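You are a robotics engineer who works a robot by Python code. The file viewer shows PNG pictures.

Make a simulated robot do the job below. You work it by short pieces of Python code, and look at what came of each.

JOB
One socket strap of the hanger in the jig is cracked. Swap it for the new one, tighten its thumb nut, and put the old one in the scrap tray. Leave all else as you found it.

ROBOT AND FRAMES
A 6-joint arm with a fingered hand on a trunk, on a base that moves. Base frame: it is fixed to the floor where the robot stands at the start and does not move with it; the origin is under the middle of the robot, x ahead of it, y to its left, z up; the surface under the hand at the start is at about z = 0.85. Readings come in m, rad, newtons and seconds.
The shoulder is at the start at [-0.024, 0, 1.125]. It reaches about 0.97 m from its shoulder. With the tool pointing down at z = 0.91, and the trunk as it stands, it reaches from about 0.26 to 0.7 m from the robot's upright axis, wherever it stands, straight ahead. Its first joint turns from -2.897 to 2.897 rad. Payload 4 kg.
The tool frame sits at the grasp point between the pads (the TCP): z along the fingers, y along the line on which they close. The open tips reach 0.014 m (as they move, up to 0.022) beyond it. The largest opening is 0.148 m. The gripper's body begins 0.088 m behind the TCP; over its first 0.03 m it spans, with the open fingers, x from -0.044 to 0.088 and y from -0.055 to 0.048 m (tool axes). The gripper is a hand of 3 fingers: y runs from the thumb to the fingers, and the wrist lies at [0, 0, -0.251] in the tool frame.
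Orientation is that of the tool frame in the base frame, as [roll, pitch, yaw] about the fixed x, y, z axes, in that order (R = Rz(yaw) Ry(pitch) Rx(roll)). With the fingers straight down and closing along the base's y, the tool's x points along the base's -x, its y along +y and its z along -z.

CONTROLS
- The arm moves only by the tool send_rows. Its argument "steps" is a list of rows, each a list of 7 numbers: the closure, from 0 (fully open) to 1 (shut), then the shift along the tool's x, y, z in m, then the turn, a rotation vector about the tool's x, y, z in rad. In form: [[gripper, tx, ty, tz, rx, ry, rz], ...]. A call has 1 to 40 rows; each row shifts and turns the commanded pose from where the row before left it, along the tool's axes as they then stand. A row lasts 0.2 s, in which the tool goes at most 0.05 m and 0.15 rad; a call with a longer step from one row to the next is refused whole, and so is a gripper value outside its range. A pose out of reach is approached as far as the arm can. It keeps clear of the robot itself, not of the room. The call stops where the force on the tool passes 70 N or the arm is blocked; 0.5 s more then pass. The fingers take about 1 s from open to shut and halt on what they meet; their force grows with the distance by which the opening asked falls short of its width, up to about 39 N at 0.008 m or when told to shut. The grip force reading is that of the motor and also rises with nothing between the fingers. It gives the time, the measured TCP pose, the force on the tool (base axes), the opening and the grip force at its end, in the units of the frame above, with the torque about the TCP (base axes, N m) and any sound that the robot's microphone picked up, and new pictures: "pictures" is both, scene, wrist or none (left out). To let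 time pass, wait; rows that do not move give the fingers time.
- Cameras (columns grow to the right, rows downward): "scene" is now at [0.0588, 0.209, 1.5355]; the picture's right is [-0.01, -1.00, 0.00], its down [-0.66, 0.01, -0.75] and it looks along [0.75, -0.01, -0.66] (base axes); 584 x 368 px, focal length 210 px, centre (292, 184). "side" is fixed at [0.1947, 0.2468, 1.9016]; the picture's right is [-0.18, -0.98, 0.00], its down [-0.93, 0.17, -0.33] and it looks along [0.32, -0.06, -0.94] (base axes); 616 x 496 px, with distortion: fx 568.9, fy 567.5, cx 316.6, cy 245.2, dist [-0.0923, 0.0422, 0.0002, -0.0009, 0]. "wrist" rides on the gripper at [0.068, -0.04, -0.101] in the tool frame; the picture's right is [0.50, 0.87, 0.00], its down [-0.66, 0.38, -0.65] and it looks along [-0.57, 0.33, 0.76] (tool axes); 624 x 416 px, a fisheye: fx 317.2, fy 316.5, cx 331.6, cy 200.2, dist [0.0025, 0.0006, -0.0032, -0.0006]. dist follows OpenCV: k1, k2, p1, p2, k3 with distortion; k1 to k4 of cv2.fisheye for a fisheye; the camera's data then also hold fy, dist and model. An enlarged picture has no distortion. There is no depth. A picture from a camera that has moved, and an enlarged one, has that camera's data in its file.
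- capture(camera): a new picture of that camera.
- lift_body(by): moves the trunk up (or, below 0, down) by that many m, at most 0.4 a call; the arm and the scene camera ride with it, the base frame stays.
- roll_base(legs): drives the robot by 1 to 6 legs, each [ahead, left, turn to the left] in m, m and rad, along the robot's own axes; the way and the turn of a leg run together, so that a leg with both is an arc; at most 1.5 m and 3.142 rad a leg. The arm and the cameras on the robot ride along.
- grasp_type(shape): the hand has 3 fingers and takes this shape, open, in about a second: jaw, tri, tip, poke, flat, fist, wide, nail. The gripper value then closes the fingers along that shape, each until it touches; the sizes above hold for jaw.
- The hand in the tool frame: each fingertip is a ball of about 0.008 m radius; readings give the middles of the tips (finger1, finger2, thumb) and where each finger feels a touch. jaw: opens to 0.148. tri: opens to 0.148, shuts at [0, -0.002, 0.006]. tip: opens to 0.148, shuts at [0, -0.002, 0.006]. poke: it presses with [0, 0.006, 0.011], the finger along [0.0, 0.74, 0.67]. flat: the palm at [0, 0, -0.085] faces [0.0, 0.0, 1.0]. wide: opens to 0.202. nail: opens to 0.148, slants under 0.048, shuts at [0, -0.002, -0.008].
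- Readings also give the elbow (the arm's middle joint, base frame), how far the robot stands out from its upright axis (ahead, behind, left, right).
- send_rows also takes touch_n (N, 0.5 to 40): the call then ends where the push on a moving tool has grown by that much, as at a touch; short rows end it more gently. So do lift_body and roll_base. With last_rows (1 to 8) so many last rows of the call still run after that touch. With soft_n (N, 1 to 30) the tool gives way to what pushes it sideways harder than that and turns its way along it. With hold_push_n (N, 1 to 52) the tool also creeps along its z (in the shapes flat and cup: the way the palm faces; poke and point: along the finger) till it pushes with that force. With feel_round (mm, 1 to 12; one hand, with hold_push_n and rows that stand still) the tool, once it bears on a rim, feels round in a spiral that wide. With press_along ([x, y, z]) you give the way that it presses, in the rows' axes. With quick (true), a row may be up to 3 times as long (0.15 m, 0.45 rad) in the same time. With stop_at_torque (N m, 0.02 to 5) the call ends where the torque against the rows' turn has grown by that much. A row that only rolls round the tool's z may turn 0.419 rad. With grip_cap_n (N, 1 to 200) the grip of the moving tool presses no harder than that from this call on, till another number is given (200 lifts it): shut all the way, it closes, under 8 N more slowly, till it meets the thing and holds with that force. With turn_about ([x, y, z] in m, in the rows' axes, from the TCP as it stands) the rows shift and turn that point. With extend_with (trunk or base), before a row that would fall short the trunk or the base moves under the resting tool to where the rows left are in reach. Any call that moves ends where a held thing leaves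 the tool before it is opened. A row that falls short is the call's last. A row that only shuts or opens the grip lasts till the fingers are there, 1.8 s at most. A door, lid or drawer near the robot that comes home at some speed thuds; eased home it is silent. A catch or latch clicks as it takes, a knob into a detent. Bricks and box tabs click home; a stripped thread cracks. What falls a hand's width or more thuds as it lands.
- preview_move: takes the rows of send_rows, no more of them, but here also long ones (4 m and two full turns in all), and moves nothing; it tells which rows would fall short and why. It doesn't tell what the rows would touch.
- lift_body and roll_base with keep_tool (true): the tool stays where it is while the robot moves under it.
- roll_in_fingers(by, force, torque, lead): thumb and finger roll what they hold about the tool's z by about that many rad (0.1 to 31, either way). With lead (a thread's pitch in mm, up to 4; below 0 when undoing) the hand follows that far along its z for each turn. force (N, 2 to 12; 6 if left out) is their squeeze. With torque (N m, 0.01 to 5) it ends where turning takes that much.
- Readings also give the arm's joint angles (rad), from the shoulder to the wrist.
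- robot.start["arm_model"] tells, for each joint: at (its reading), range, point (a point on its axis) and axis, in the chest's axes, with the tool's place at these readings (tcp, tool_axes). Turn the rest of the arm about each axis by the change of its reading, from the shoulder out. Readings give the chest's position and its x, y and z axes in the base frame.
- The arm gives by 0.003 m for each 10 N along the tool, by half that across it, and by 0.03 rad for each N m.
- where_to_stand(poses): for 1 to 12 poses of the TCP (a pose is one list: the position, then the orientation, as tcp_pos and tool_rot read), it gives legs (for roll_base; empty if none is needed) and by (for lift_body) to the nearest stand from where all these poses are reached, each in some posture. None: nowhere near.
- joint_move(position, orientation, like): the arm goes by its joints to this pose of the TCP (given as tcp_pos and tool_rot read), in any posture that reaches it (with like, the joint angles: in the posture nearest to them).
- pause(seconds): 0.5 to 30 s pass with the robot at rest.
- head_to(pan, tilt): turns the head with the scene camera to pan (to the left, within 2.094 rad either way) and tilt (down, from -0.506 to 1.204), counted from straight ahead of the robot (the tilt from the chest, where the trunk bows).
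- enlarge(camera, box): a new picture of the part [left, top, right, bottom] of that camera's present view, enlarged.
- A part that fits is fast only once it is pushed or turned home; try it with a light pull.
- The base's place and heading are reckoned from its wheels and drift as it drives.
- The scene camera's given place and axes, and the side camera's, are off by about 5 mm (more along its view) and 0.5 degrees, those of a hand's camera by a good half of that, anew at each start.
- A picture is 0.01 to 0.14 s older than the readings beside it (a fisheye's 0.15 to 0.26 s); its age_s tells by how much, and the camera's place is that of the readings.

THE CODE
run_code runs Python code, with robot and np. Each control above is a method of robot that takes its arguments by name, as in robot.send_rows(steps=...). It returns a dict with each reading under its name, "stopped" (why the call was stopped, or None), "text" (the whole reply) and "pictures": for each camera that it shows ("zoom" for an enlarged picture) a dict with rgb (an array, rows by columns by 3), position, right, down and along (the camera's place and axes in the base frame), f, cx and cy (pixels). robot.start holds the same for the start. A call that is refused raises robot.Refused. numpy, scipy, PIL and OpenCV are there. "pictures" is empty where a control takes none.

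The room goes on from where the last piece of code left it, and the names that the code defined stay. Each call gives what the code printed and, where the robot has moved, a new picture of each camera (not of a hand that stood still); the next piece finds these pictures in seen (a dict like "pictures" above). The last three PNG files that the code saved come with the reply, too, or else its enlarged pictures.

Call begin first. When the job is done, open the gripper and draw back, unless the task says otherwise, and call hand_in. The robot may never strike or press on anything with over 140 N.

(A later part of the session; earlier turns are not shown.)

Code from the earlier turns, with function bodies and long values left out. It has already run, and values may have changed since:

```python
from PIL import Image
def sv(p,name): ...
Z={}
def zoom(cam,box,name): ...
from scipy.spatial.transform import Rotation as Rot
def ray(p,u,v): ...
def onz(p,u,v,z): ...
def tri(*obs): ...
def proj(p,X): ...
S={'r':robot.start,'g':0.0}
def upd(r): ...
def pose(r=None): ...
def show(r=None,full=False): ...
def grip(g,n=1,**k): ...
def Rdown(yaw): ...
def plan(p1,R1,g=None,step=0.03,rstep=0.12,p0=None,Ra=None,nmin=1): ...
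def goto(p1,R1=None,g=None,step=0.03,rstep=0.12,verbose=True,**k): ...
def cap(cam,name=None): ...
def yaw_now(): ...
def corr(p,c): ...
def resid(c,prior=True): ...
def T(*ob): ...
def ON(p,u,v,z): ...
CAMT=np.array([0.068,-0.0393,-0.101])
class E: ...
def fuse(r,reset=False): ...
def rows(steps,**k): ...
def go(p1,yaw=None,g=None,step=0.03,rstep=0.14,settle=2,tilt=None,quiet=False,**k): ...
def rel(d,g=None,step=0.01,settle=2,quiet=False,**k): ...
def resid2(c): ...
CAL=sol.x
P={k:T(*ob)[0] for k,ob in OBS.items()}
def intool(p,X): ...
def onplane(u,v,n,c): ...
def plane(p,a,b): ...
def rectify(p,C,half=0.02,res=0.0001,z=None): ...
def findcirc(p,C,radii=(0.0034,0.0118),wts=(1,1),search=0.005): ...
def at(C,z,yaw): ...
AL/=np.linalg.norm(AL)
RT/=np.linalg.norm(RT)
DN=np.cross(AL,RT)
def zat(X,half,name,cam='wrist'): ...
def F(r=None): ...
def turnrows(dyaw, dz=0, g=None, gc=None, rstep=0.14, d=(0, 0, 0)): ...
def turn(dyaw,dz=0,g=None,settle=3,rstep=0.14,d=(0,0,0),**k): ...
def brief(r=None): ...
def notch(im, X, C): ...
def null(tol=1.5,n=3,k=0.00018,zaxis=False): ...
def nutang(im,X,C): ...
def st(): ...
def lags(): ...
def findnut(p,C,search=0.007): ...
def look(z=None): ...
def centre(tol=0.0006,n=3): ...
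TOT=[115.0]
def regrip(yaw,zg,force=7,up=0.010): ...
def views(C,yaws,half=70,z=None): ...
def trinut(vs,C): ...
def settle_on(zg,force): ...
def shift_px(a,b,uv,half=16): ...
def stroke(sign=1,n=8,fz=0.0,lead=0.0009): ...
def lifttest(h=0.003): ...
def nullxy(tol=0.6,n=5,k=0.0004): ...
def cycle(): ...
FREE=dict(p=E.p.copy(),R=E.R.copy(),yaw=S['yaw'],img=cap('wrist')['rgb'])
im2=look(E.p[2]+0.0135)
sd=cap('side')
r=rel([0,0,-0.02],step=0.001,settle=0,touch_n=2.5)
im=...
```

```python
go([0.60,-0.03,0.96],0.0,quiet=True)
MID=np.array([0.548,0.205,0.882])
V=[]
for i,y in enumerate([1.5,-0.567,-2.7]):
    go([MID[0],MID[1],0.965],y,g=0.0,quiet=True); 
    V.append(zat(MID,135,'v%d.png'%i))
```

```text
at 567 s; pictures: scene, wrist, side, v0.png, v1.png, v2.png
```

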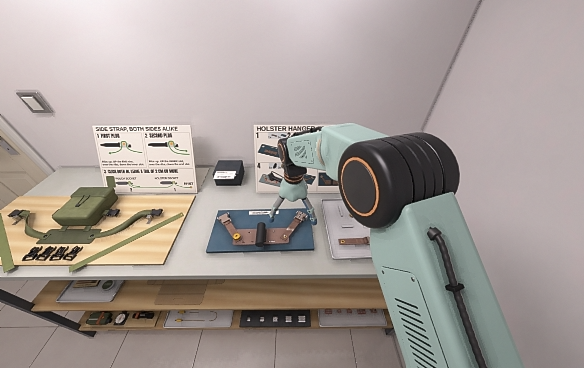

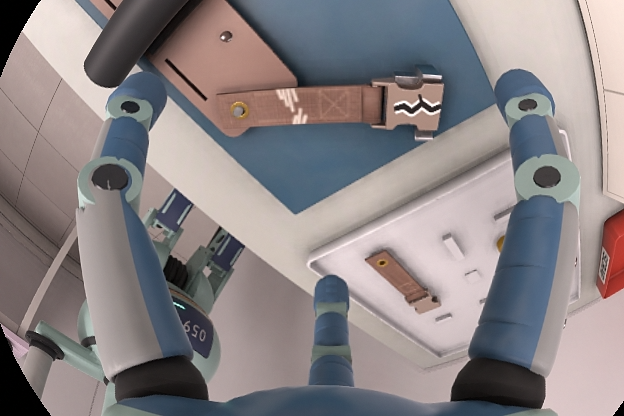

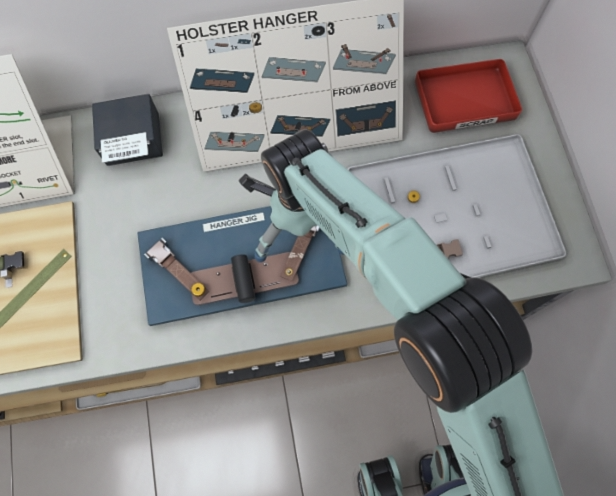

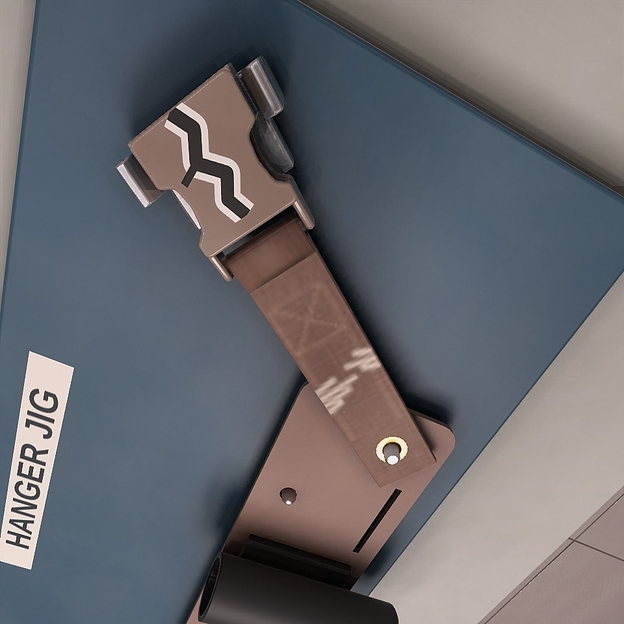

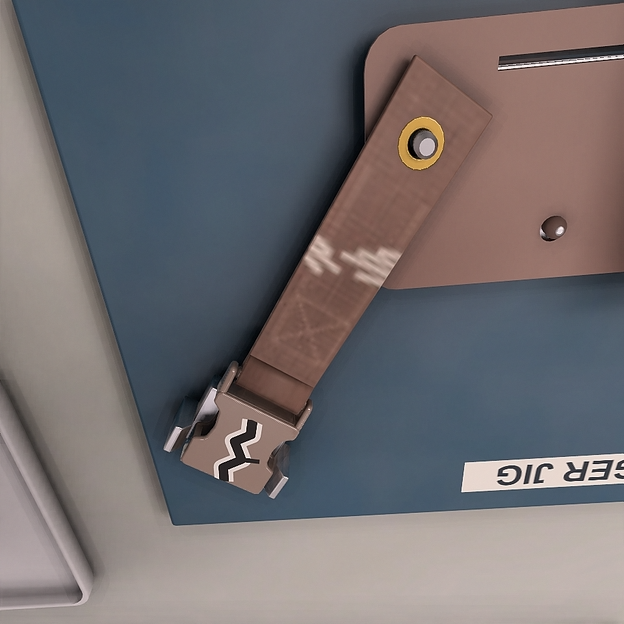

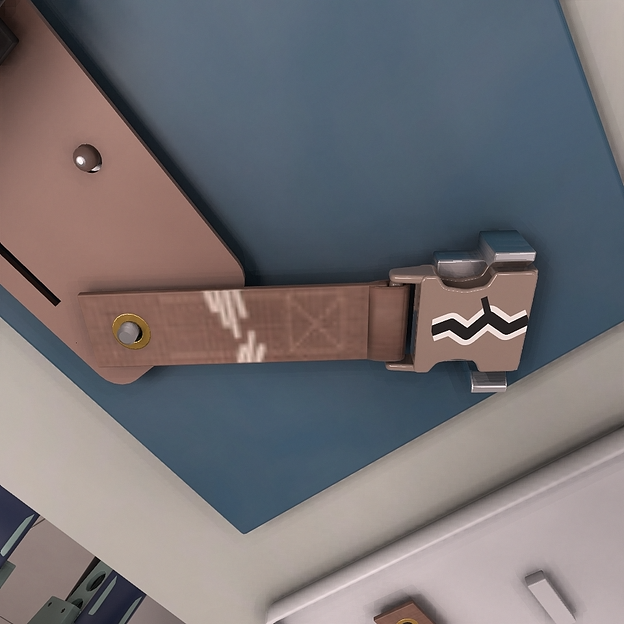

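```python
v0,v1,v2=V
Q={}
for k,ob in {'studtip':[(v0,392,459),(v1,426,147),(v2,124,334)],'eye':[(v0,392,450.5),(v1,421.5,143),(v2,131,331)],
 'A':[(v0,436,458),(v1,416,55),(v2,80,365)],'B':[(v0,379,487),(v1,492,116),(v2,78,294)],
 'loopL':[(v0,248,292),(v1,314,386),(v2,369,287)],'loopR':[(v0,316,249),(v1,249,355),(v2,367,359)],
 'branch':[(v0,183,184),(v1,260,462),(v2,484,298)],
 'pLf':[(v0,117,166),(v1,276,499),(v2,538,253)],'pLn':[(v0,146,207),(v1,289,478),(v2,493,254)],
 'pRf':[(v0,259,58),(v1,163,449),(v2,506,391)],'pRn':[(v0,282,105),(v1,175,426),(v2,472,391)],
 'label':[(v0,29,351),(v1,462,492)],'label2':[(v0,74,367),(v1,464,463)],'pin':[(v0,288,500),(v1,554,231),(v2,80,160)],
 'plateL':[(v0,307,381),(v1,383,288),(v2,245,285)]}.items():
    Q[k],res=T(*ob); print(k,Q[k],res)
print('jig corners',ON(v1,173,524,Q['label'][2]),ON(v2,245,533,Q['label'][2]))
e=Z['e.png']
for uv in [(78,152),(452,92),(530,322),(146,385)]: print(onz(e,*uv,0.885))
SC=np.array([0.79,-0.18,0.90])
for yaw in [-0.567,0,-1.57]:
    print(robot.where_to_stand(poses=[[*SC,*Rot.from_matrix(Rdown(yaw)).as_euler('xyz')]]))
```

```text
studtip [0.4986 0.2381 0.8891] [0.0004, 0.0005, 0.0005]
eye [0.4986 0.2372 0.8846] [0.0003, 0.0003, 0.0001]
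A [0.4782 0.236  0.8828] [0.0024, 0.0021, 0.0042]
B [0.4937 0.2553 0.8839] [0.0002, 0.0002, 0.0001]
loopL [0.5703 0.2045 0.8841] [0.0004, 0.0004, 0.0004]
loopR [0.5569 0.1835 0.8842] [0.0006, 0.0006, 0.0005]
branch [0.598  0.1827 0.889 ] [0.0007, 0.0007, 0.0004]
pLf [0.6159 0.1864 0.8894] [0.0013, 0.0012, 0.0002]
pLn [0.6057 0.193  0.8891] [0.0009, 0.0009, 0.0006]
pRf [0.5901 0.1479 0.889 ] [0.0009, 0.0007, 0.0006]
pRn [0.5808 0.1543 0.8884] [0.0006, 0.0006, 0.0005]
label [0.6347 0.2662 0.8677] [0.0005, 0.0005]
label2 [0.6184 0.2651 0.8684] [0.0005, 0.0005]
pin [0.5234 0.279  0.8823] [0.0003, 0.0007, 0.0009]
plateL [0.5386 0.2271 0.8807] [0.0012, 0.0013, 0.0011]
jig corners [0.6475 0.1358 0.8677] [0.4599 0.1337 0.8677]
[ 0.8922 -0.1032  0.885 ]
[ 0.8928 -0.2975  0.885 ]
[ 0.7567 -0.2959  0.885 ]
[ 0.7567 -0.1034  0.885 ]
{'stopped': None, 'text': 'legs: [[0.225, -0.075, 0.0]]\nby: 0.0', 'legs': [[0.225, -0.075, 0.0]], 'by': 0.0, 'pictures': {}}
{'stopped': None, 'text': 'legs: [[0.225, -0.075, 0.0]]\nby: 0.0', 'legs': [[0.225, -0.075, 0.0]], 'by': 0.0, 'pictures': {}}
{'stopped': None, 'text': 'legs: [[0.225, -0.075, 0.0]]\nby: 0.0', 'legs': [[0.225, -0.075, 0.0]], 'by': 0.0, 'pictures': {}}
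at 567 s; pictures: scene, wrist, side
```

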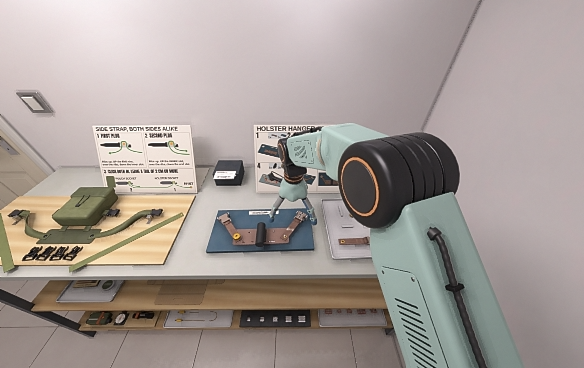

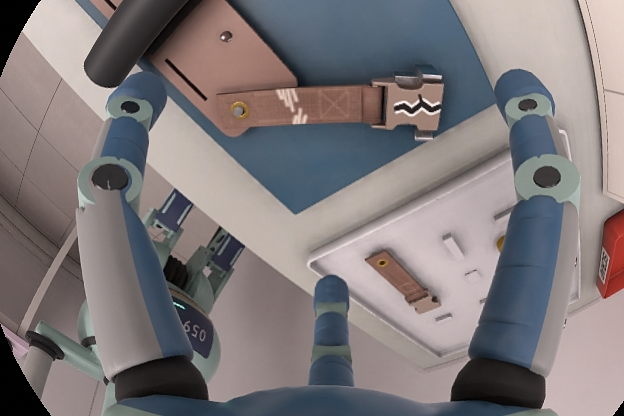

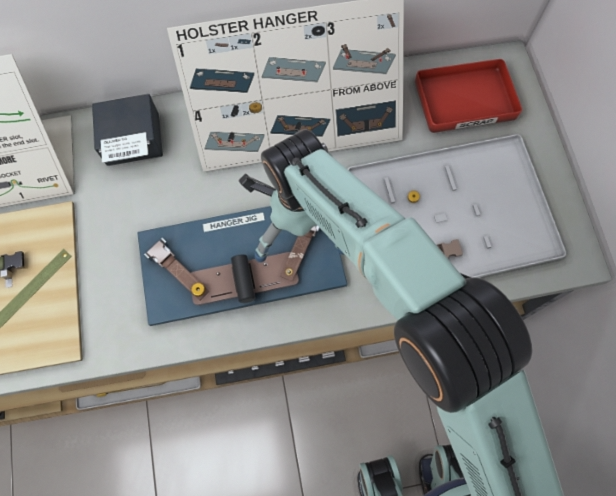

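```python
EYE=np.array([0.4986,0.2374,0.883]); TH=np.radians(-33.8)
U=np.array([np.cos(TH),np.sin(TH),0]); N=np.array([-np.sin(TH),np.cos(TH),0])
G=EYE+0.042*U+0.008*N
go([G[0],G[1],0.93],TH,g=0.68,quiet=True); print(S['r']['fingertips'])
go([G[0],G[1],0.895],TH,step=0.008,quiet=True)
q=zat(EYE+0.04*U,150,'g0.png')
def ringfind(q,C,search=0.006): return findcirc(q,C,radii=(0.0056,),wts=(1,),search=search)
qe=zat(EYE,45,None); X,im=ringfind(qe,EYE); print(X,intool(qe,X)); Image.fromarray(im).save('r1.png')
```

```text
[[0.0274, 0.0158, -0.008], [-0.0271, 0.0155, -0.0078], [0.0003, -0.0327, -0.0077]]
[0.499  0.2376 0.883 ] [ 0.0412 -0.0073  0.012 ]
at 572 s; pictures: scene, wrist, side, g0.png, r1.png
```

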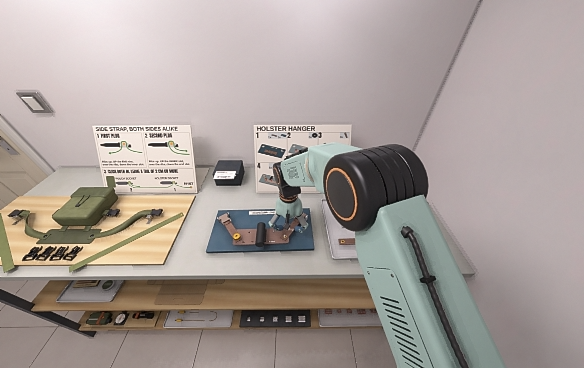

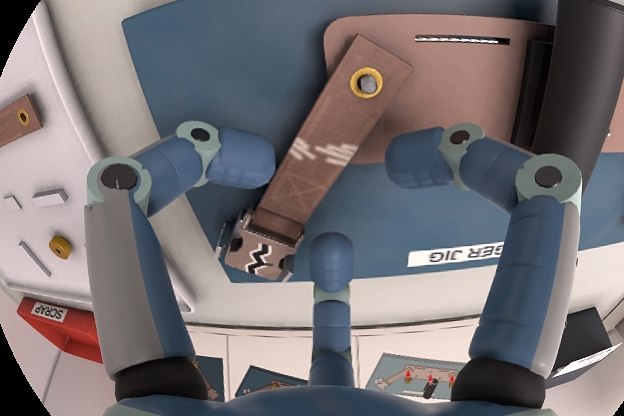

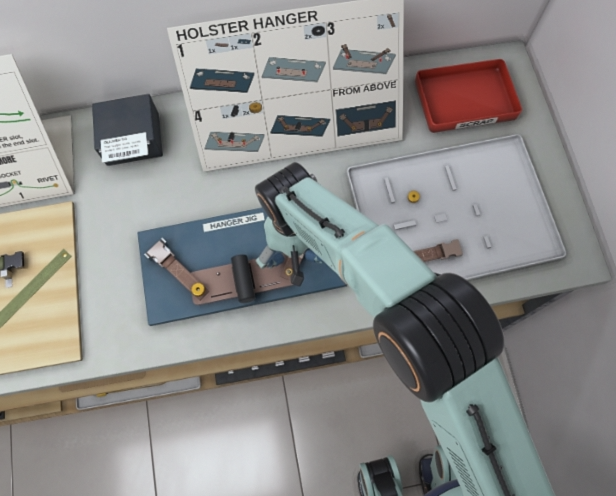

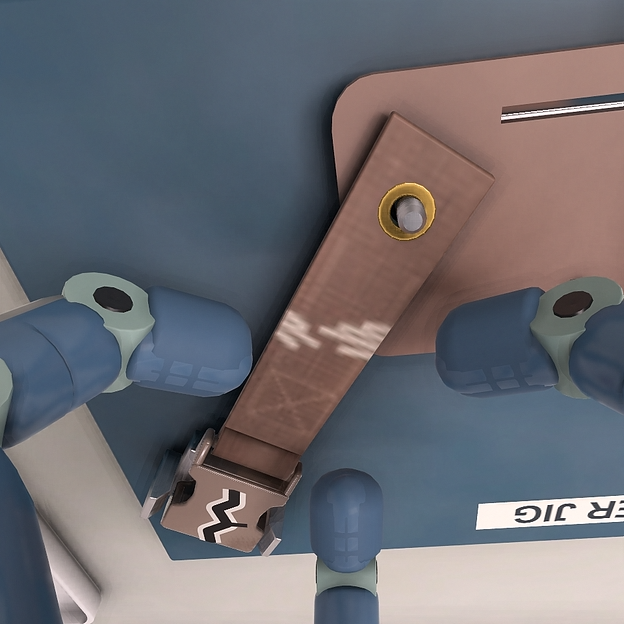

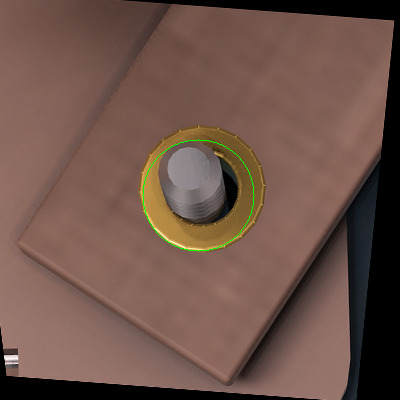

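```python
def ringfind(q,C,search=0.006,r=0.0061): return findcirc(q,C,radii=(r,),wts=(1,),search=search)
r=rel([0.0005,0,0.8785-E.p[2]],step=0.001,settle=0,touch_n=2.5); print(r.get('touch'))
qe=zat(EYE,45,None); X,im=ringfind(qe,EYE); print(X,intool(qe,X)); Image.fromarray(im).save('r1.png')
cap('wrist','pre.png')
```

```text
t 576.2 stop None pos [0.5363, 0.2203, 0.8799] rot [-3.139, 0.003, 2.552] F [-0.9, 0.6, 0.1] M [-0.02, -0.01, 0.0] gap 0.0484 gf 0.0
   est [0.5375 0.2207 0.8786]
None
[0.4997 0.2372 0.883 ] [ 0.0406 -0.0072 -0.0044]
at 576 s; pictures: scene, wrist, side, r1.png, pre.png
```

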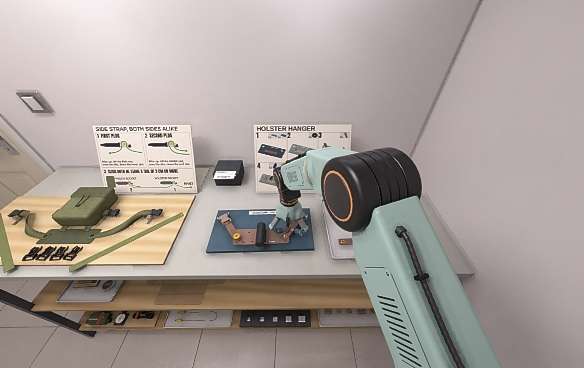

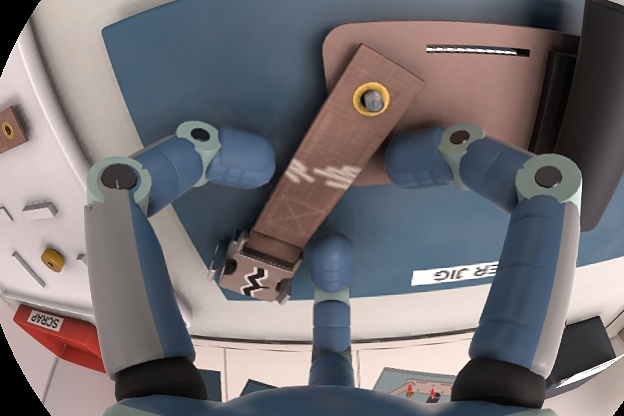

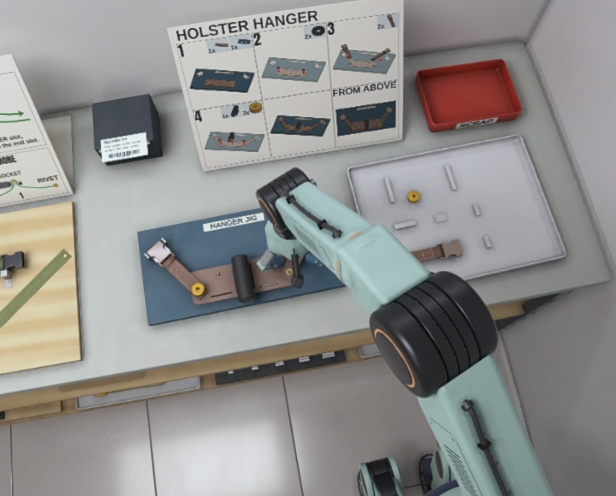

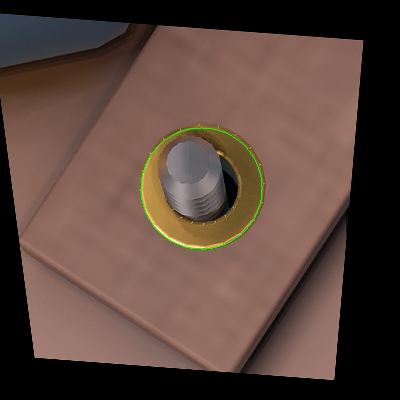

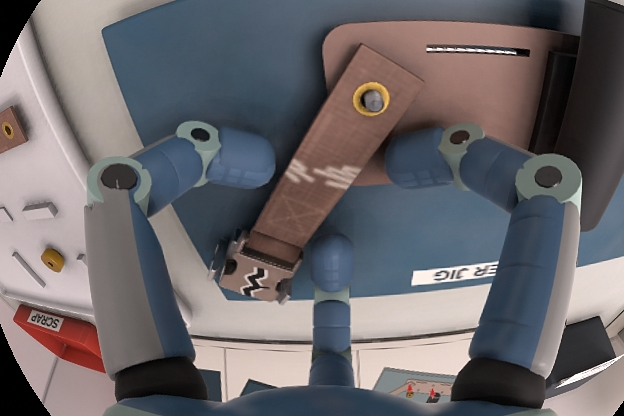

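```python
grip(1.0,1,grip_cap_n=6); r=grip(1.0,6); st(); print(r['fingertips'],r.get('touch'))
qe=zat(EYE,45,None); X,im=ringfind(qe,EYE); print(X,intool(qe,X)); Image.fromarray(im).save('r1.png')
q=zat(EYE+0.04*U,150,'g1.png')
```

```text
yaw -0.59 z 0.8789 Ft [-0.1  6.8 -3.4] Mz -0.01 gap 0.0255 gf 5.0 lag [ 2.6 -2.8  0.1] rad [ 9.6  9.7 28.7] 
[[0.007, 0.0071, -0.0074], [-0.007, 0.0073, -0.0072], [0.0001, -0.0287, -0.0082]] [[0.0056, 0.0027, -0.002], [-0.0049, 0.0018, -0.0019], [-0.0007, -0.024, -0.0026]]
[0.4974 0.2343 0.883 ] [ 0.0406 -0.0114 -0.0042]
at 579 s; pictures: scene, wrist, side, r1.png, g1.png
```

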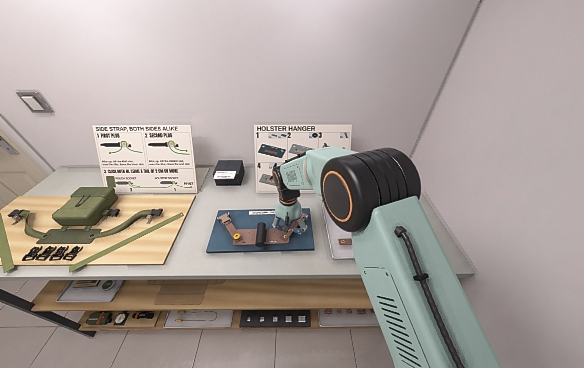

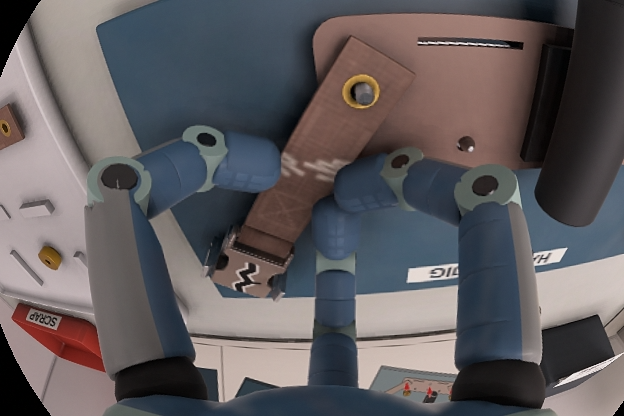

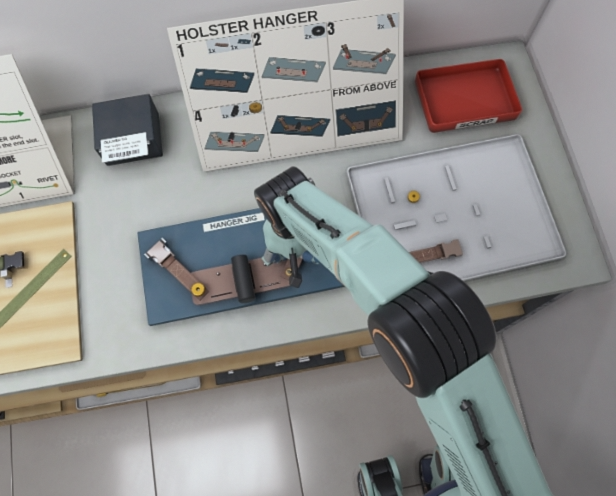

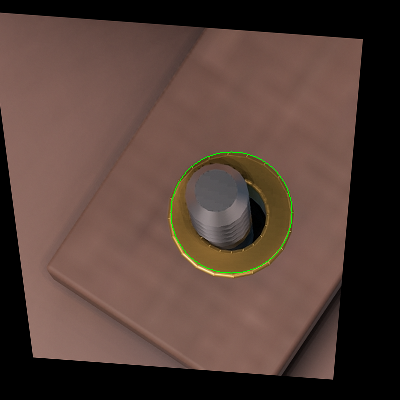

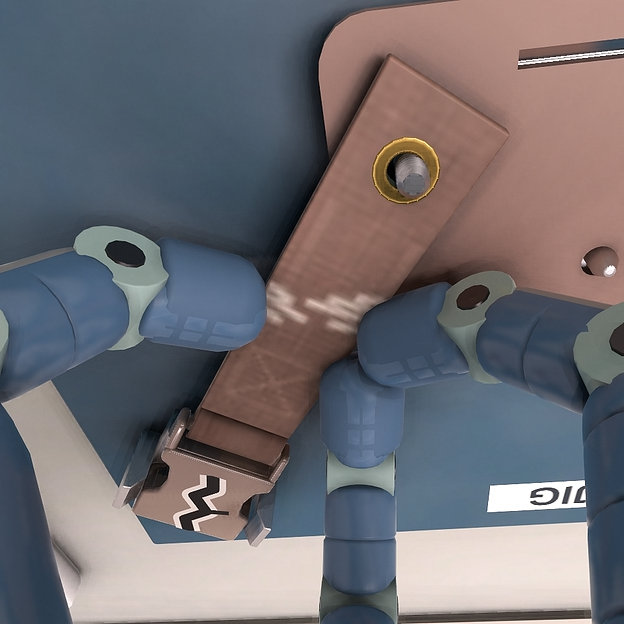

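```python
nullxy(tol=0.7,n=10,k=0.0004); st(); print(S['r']['fingertips'],S['r'].get('touch'))
ims=[]
def eyeview(half=45):
    C=E.p+E.R@np.array([0.0406,-0.012,-0.0042]); q=zat(C,half,None); X,im=ringfind(q,C); print('   eye in tool',intool(q,X),'world',X); return q,im
q,im=eyeview(); ims.append(im)
for i in range(3):
    rel([0,0,0.0015],step=0.0008,settle=5,quiet=True); st(); print(S['r'].get('touch'))
    q,im=eyeview(); ims.append(im)
    nullxy(tol=0.8,n=2)
Image.fromarray(np.hstack(ims)).save('r1.png')
```

```text
yaw -0.59 z 0.8792 Ft [-0.4  0.3 -4.8] Mz 0.01 gap 0.0251 gf 4.7 lag [ 0.9 -0.7  0.3] rad [ 8.7  8.6 30.9] 
[[0.0071, 0.0051, -0.0076], [-0.0071, 0.0049, -0.0073], [0.0003, -0.0309, -0.008]] [[0.0046, 0.0, -0.0023], [-0.0052, 0.0006, -0.003], [0.0006, -0.0251, -0.0025]]
   eye in tool [ 0.0408 -0.0136 -0.0042] world [0.4988 0.2371 0.8832]
yaw -0.59 z 0.8806 Ft [-0.3  0.2 -3.3] Mz -0.03 gap 0.0251 gf 4.4 lag [ 0.9 -0.7  0.3] rad [ 8.7  8.6 30.9] 
[[0.0045, -0.0005, -0.0006], [-0.0038, 0.001, -0.0027], [-0.0003, -0.0261, -0.0022]]
   eye in tool [ 0.0408 -0.014  -0.0042] world [0.4986 0.2368 0.8846]
yaw -0.59 z 0.8819 Ft [ 0.9  2.4 -1.1] Mz -0.03 gap 0.0251 gf 4.8 lag [ 0.9 -0.7  0.3] rad [ 8.7  8.6 30.9] 
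[[0.0039, 0.0009, -0.0015], [-0.0033, 0.0013, -0.0019], [-0.0001, -0.0259, -0.0009]]
   eye in tool [ 0.0409 -0.0138 -0.0042] world [0.4985 0.2371 0.8859]
yaw -0.59 z 0.8832 Ft [0.2 0.5 0. ] Mz -0.01 gap 0.0249 gf 5.9 lag [ 0.2 -1.   0.2] rad [ 7.6  6.9 31.5] 
[[0.0034, 0.0014, -0.0032], [-0.0016, 0.0017, -0.0035], [0.0008, -0.0263, 0.0001]]
   eye in tool [ 0.0411 -0.0148 -0.0042] world [0.4981 0.2373 0.8872]
at 596 s; pictures: scene, wrist, side, r1.png
```

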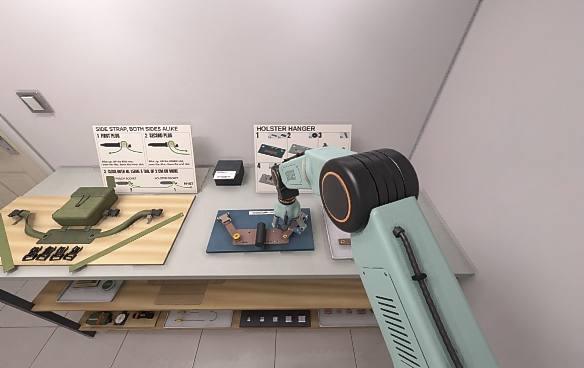

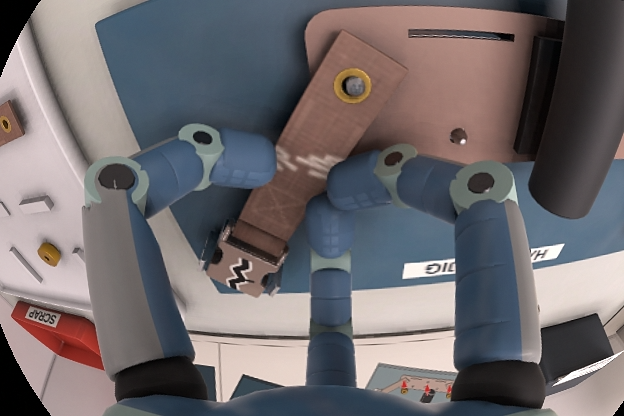

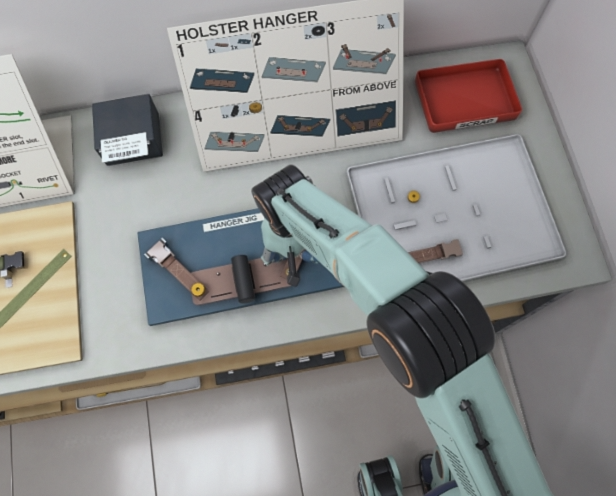

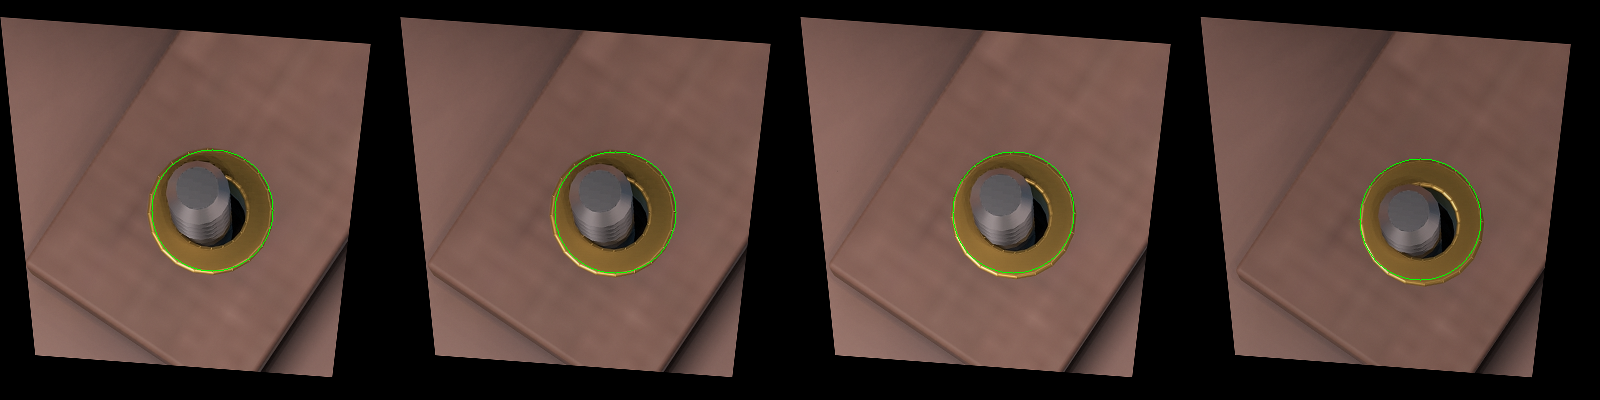

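```python
ims=[]
for i in range(4):
    rel([0,0,0.002],step=0.001,settle=5,quiet=True); st(); print(S['r'].get('touch'))
    q,im=eyeview(); ims.append(im)
    if F()[2]<-1.0: print('binding'); break
Image.fromarray(np.hstack(ims)).save('r1.png')
zoom('scene',[270,200,320,250],'a2.png')
q=zat(E.p+E.R@np.array([0,-0.012,0]),150,'g1.png')
```

```text
yaw -0.59 z 0.8850 Ft [-0.1  1.3  0.1] Mz 0.01 gap 0.0249 gf 5.4 lag [ 0.2 -1.   0.2] rad [ 7.6  6.9 31.5] 
[[0.0035, 0.0009, -0.003], [-0.0023, 0.0016, -0.0028], [0.0014, -0.0271, 0.0005]]
   eye in tool [ 0.0412 -0.0148 -0.0042] world [0.4979 0.2371 0.889 ]
yaw -0.59 z 0.8869 Ft [-0.2  0.2  0.4] Mz 0.03 gap 0.0249 gf 5.9 lag [ 0.2 -0.2  0.2] rad [ 7.6  8.9 31.5] 
[[0.0034, 0.0007, -0.0037], None, [0.0007, -0.0279, 0.0006]]
   eye in tool [ 0.0411 -0.0148 -0.0042] world [0.4979 0.237  0.891 ]
yaw -0.59 z 0.8889 Ft [-0.1 -0.1  0.1] Mz -0.01 gap 0.0249 gf 6.4 lag [ 0.2 -0.2  0.2] rad [ 7.6  8.9 31.5] 
[[0.0031, 0.0014, -0.0027], None, [-0.0002, -0.0267, 0.0007]]
   eye in tool [ 0.0411 -0.0148 -0.0042] world [0.498  0.2369 0.8929]
yaw -0.59 z 0.8909 Ft [ 0.2  0.1 -0.1] Mz 0.03 gap 0.0249 gf 5.9 lag [ 0.2 -0.2  0.2] rad [ 7.6  8.9 31.5] 
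[[0.003, 0.0005, -0.003], None, [0.0001, -0.0268, 0.001]]
   eye in tool [ 0.0411 -0.0148 -0.0042] world [0.4981 0.2369 0.8949]
a2.png {'position': array([0.0588, 0.209 , 1.5355]), 'right': array([-0.0116, -0.9999,  0.    ]), 'down': array([-0.6647,  0.0077, -0.7471]), 'along': array([ 0.747 , -0.0087, -0.6647]), 'f': 1548.6, 'cx': 269.9, 'cy': -117.8, 'age_s': 0.025} (368, 584, 3)
at 602 s; pictures: scene, wrist, side, r1.png, a2.png, g1.png
```

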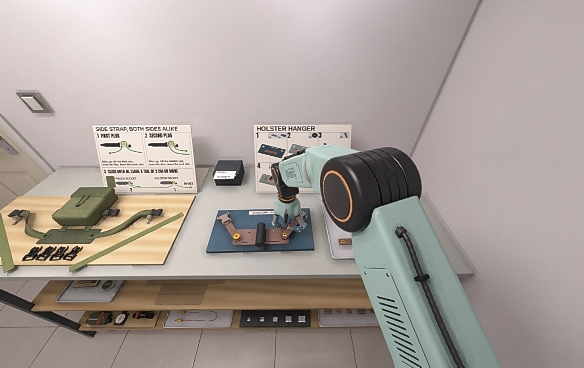

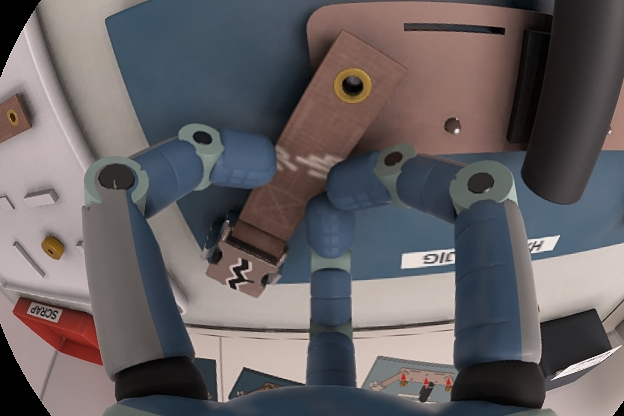

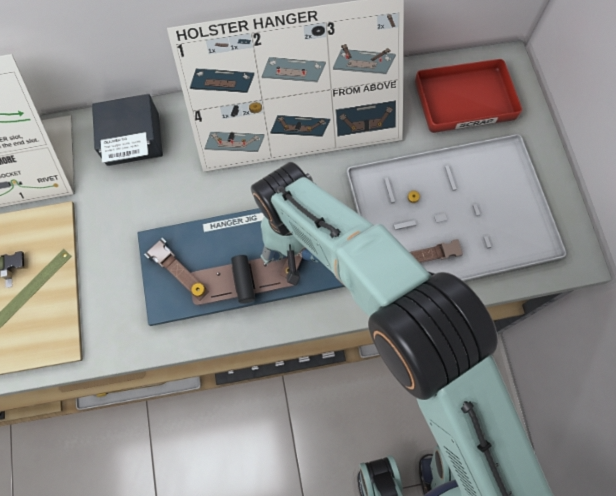

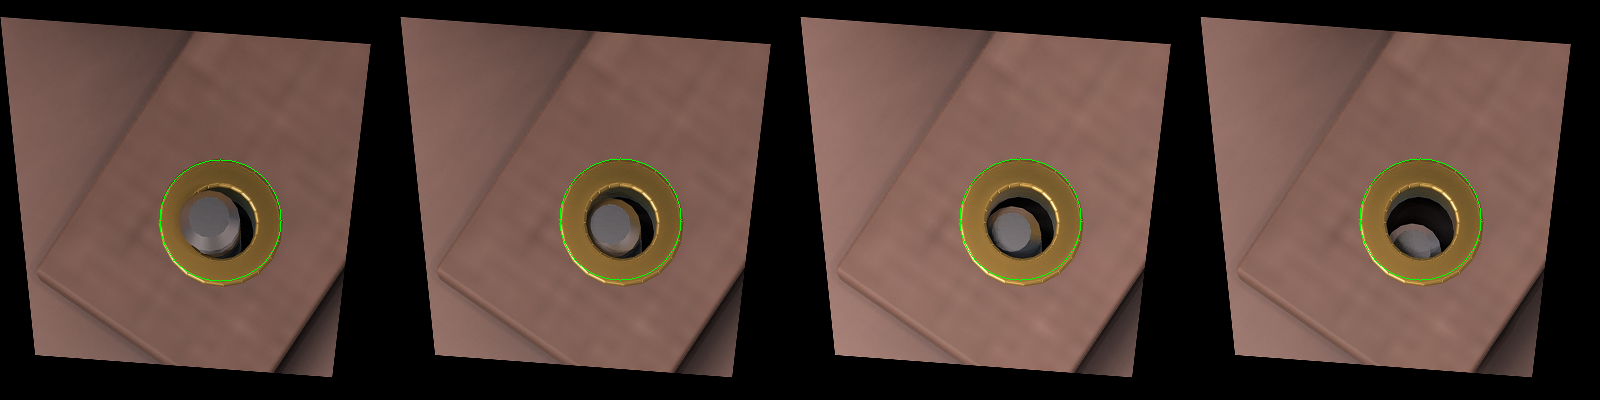

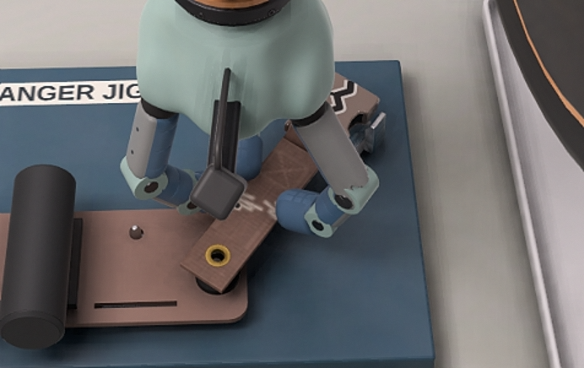

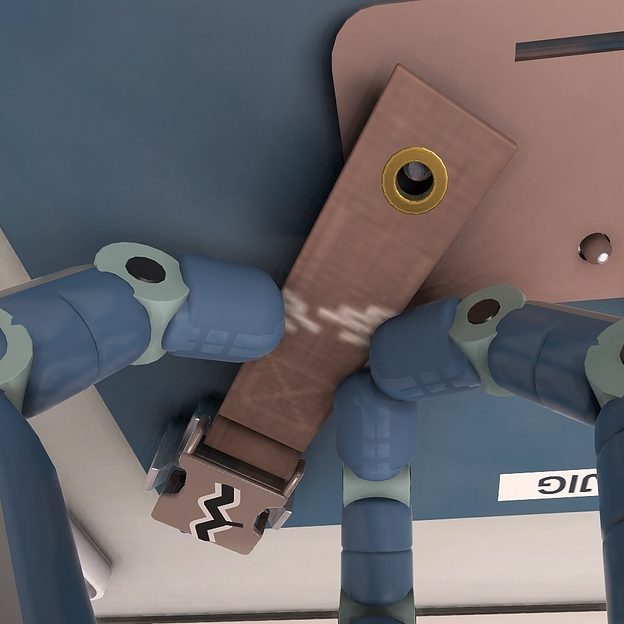

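```python
OLD=dict(p=E.p.copy(),eye=np.array([0.0411,-0.0148,-0.0042]))
rel([0,0,0.035],step=0.004,quiet=True); st(); q,im=eyeview()
zoom('scene',[270,205,320,255],'a2.png')
go([0.56,-0.185,0.93],-np.pi/2,step=0.012,rstep=0.04); st(); print(S['r'].get('touch')); q,im=eyeview()
sd=cap('side')
print('table far right',onz(sd,527,42,0.85),'near right',onz(sd,612,280,0.85),'board foot right',onz(sd,403,139,0.85),'front edge',onz(sd,300,333,0.85))
print('feet',onz(sd,380,460,0.2),onz(sd,455,445,0.2))
```

```text
yaw -0.59 z 0.9259 Ft [-0.  -0.5 -0.2] Mz 0.02 gap 0.0249 gf 5.6 lag [ 0.2 -0.2  0.2] rad [ 7.6  8.9 31.5] 
   eye in tool [ 0.0411 -0.0148 -0.0042] world [0.4979 0.237  0.9299]
a2.png {'position': array([0.0588, 0.209 , 1.5355]), 'right': array([-0.0116, -0.9999,  0.    ]), 'down': array([-0.6647,  0.0077, -0.7471]), 'along': array([ 0.747 , -0.0087, -0.6647]), 'f': 1548.6, 'cx': 269.9, 'cy': -154.6, 'age_s': 0.031} (368, 584, 3)
t 612.2 stop None pos [0.5589, -0.1846, 0.9295] rot [-3.132, -0.002, 1.575] F [-0.3, 0.0, 0.7] M [0.03, 0.0, 0.05] gap 0.0249 gf 5.7
   est [ 0.5603 -0.1843  0.9291]
yaw -1.57 z 0.9291 Ft [ 0.3 -0.1 -0. ] Mz 0.05 gap 0.0249 gf 5.7 lag [ 0.2 -0.2  0.2] rad [ 7.6  8.9 31.5] 
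[[0.0035, 0.001, -0.0028], None, [-0.0003, -0.0273, 0.001]]
   eye in tool [ 0.0411 -0.015  -0.0042] world [ 0.5452 -0.1433  0.9333]
table far right [ 0.9531 -0.3856  0.85  ] near right [ 0.3773 -0.3769  0.85  ] board foot right [ 0.7544 -0.0421  0.85  ] front edge [0.3893 0.2421 0.85  ]
feet [0.1087 0.0798 0.2   ] [ 0.1073 -0.1403  0.2   ]
at 612 s; pictures: scene, wrist, side, a2.png
```

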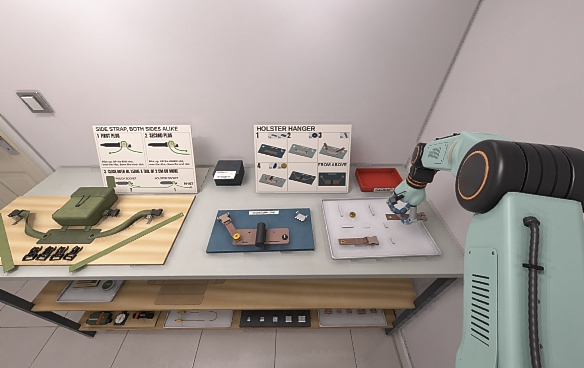

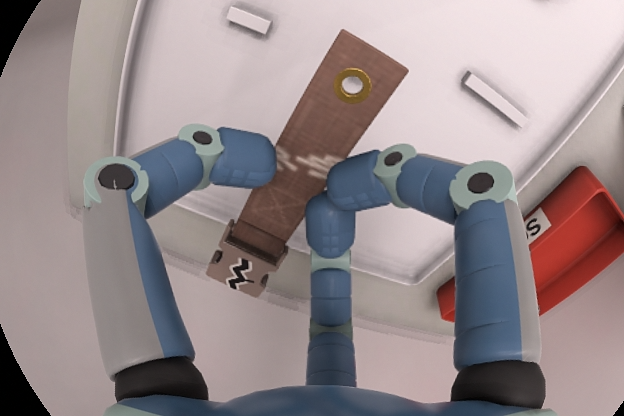

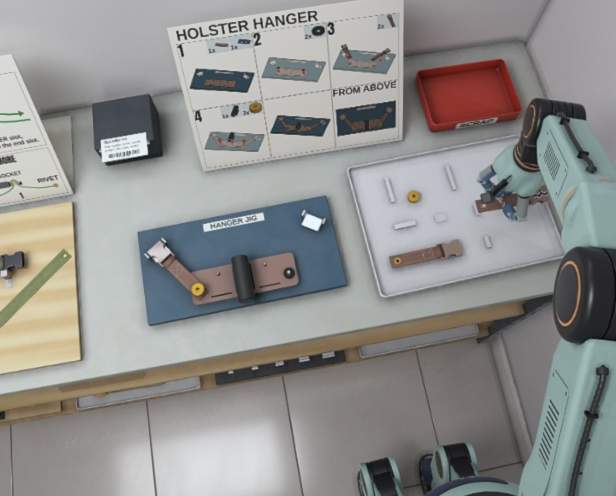

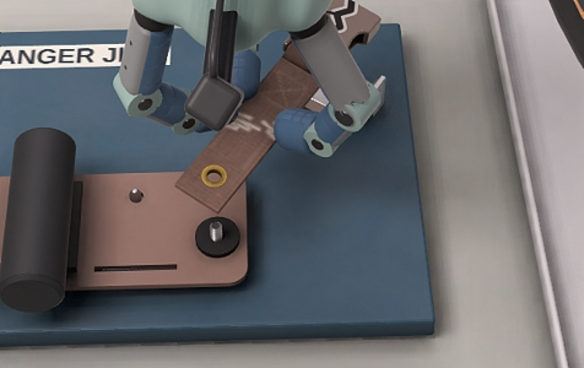

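```python
r=upd(robot.roll_base(legs=[[0.18,0,0]])); print(r['text']); fuse(r,True); S['yaw']=yaw_now()
q,im=eyeview()
tgt=np.array([0.83,-0.185,0.93])
print(robot.preview_move(steps=[[float(x) for x in s] for s in plan(tgt,Rdown(-np.pi/2),p0=E.p,Ra=E.R)+plan(tgt-[0,0,0.07],Rdown(-np.pi/2),p0=tgt,Ra=Rdown(-np.pi/2))])['text'])
```

```text
time: 614.0
tcp_pos: [0.7413, -0.1845, 0.9289]
tool_rot: [-3.132, 0.0, 1.575]
wrist_force: [0.0, -0.5, 0.8]
moment: [0.0, 0.01, -0.01]
finger_gap: 0.0249
grasp_force: 5.4
shape: nail
fingertips: [[0.0065, 0.004, -0.008], [-0.0076, 0.0046, -0.0086], [0.0002, -0.0315, -0.0065]]
touch: [[0.0027, 0.0011, -0.0032], -, [-0.0004, -0.0274, 0.0008]]
joint angles: [0.311, 0.73, 0.0, 1.309, 0.045, 0.984, -0.34]
elbow: [0.4538, -0.0834, 1.3401]
trunk travel left (down, up): [-0.275, 0.042]
robot x, y, heading: [0.181, -0.0014, -0.001]
stands out: [0.618, 0.278, 0.336, 0.26]
chest position: [0.1278, 0.001, 1.1285]
chest axes: [[0.9912, -0.0007, -0.1327], [0.0007, 1.0, 0.0], [0.1327, -0.0001, 0.9912]]
head pan, tilt: [-0.012, 0.728]
   eye in tool [ 0.0412 -0.0149 -0.0042] world [ 0.727  -0.1435  0.9333]
every row is in reach
fingertips at the last pose, as now bent (base frame): [[0.834, -0.178, 0.869], [0.834, -0.192, 0.869], [0.799, -0.185, 0.867]]
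at 614 s; pictures: scene, wrist, side, 960_zoom.png
```

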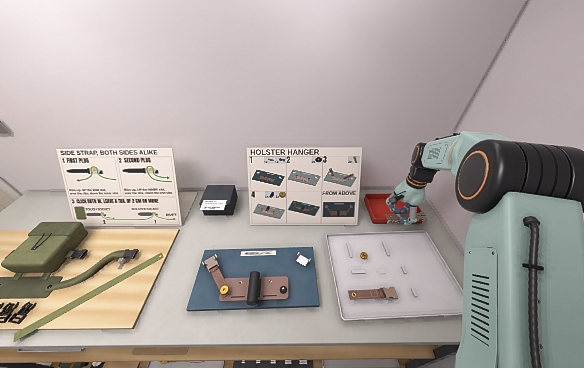

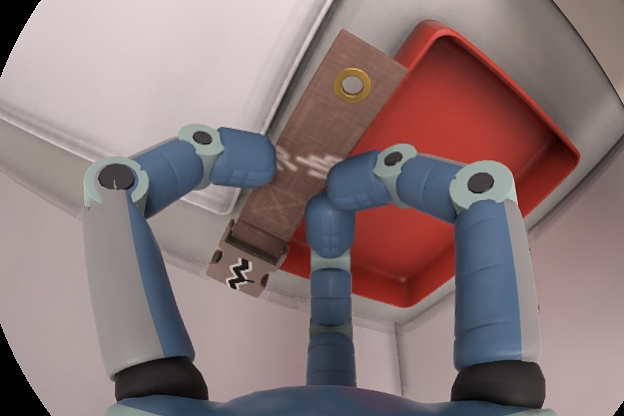

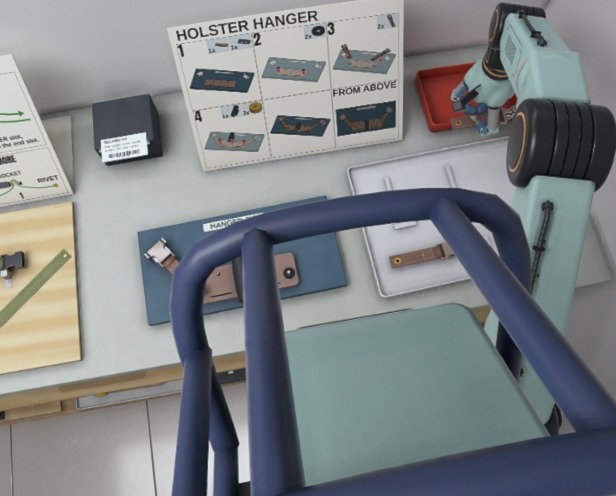

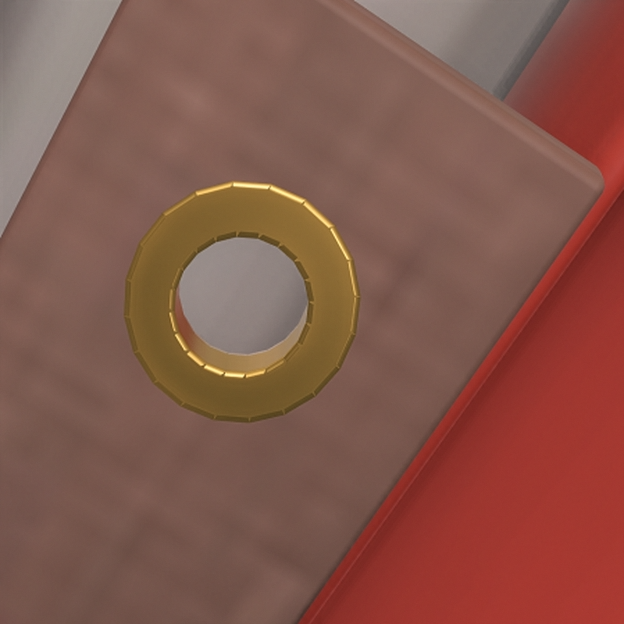

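```python
w=dict(cap('wrist')); w.update(position=E.p+E.R@CAMT,right=E.R@RT,down=E.R@DN,along=E.R@AL); w['tcp']=(E.p.copy(),E.R.copy())
cw=corr(w,CAL); CS=[]
for uw,ue in [((436,27),(146,385)),((577,157),(80,152)),((408,303),(452,93))]:
    X,res=tri((cw,*uw),(e,*ue)); print(X,res,onz(cw,*uw,0.885)); CS.append(onz(cw,*uw,0.885))
cen=(CS[0]+CS[2])/2; print(cen)
go([cen[0]+0.015,cen[1]+0.013,0.925],-np.pi/2,step=0.01)
zoom('scene',[345,150,435,230],'a2.png')
```

```text
[ 0.7616 -0.1088  0.8719] [0.0024, 0.0024] [ 0.7548 -0.1103  0.885 ]
[ 0.8996 -0.1085  0.8754] [0.0011, 0.0011] [ 0.8888 -0.1096  0.885 ]
[ 0.8912 -0.2992  0.8835] [0.0022, 0.0022] [ 0.8872 -0.2982  0.885 ]
[ 0.821  -0.2042  0.885 ]
t 616.6 stop None pos [0.837, -0.1921, 0.9253] rot [-3.14, 0.0, 1.575] F [-0.4, -0.4, -0.1] M [-0.02, 0.03, 0.01] gap 0.0248 gf 5.9
   est [ 0.8363 -0.1916  0.925 ]
a2.png {'position': array([0.2406, 0.2092, 1.5355]), 'right': array([-0.0123, -0.9999,  0.0001]), 'down': array([-0.6646,  0.0081, -0.7472]), 'along': array([ 0.7471, -0.0092, -0.6646]), 'f': 967.9, 'cx': -158.8, 'cy': 156.4, 'age_s': 0.046} (368, 584, 3)
at 617 s; pictures: scene, wrist, side, a2.png
```

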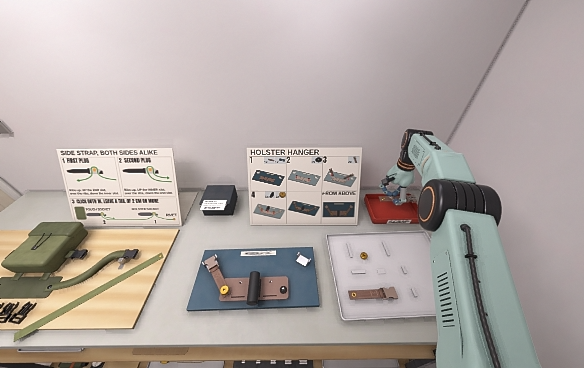

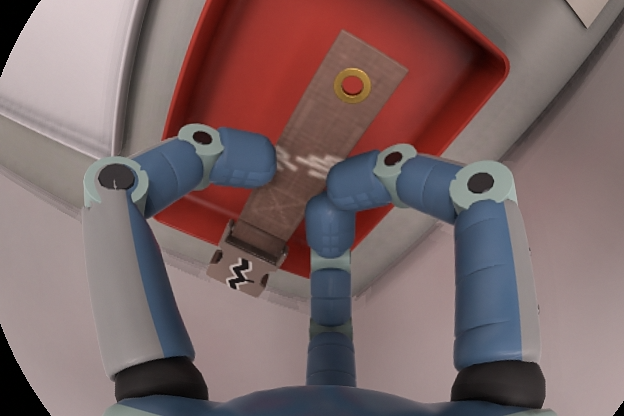

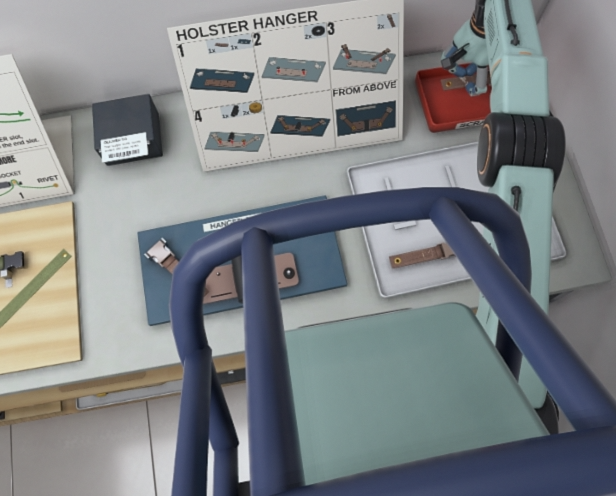

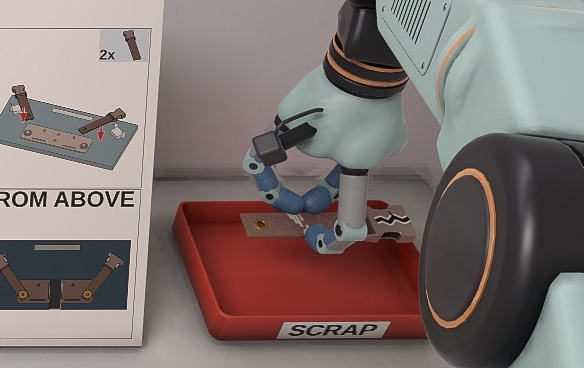

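```python
go([0.844,-0.190,0.89],-np.pi/2,step=0.008,quiet=True)
r=rel([0,0,-0.035],step=0.0015,settle=0,touch_n=2.5); print(r.get('touch'))
zoom('scene',[350,160,430,230],'a2.png')
```

```text
t 623.1 stop stopped in row 23: the force on the tool changed by as much as was asked; the commanded pose now lies on the row's line, as far along as the tool got pos [0.8434, -0.1909, 0.8581] rot [-3.14, 0.0, 1.568] F [-0.7, -0.8, 0.6] M [0.0, -0.02, 0.04] gap 0.0249 gf 5.9
   est [ 0.8434 -0.1902  0.858 ]
[None, [-0.0024, 0.0002, -0.0046], [0.0, -0.0269, -0.0002]]
a2.png {'position': array([0.2407, 0.2091, 1.5355]), 'right': array([-0.0123, -0.9999,  0.    ]), 'down': array([-0.6646,  0.0081, -0.7471]), 'along': array([ 0.7471, -0.0092, -0.6647]), 'f': 1106.1, 'cx': -223.2, 'cy': 126.2, 'age_s': 0.034} (368, 584, 3)
at 623 s; pictures: scene, wrist, side, a2.png
```

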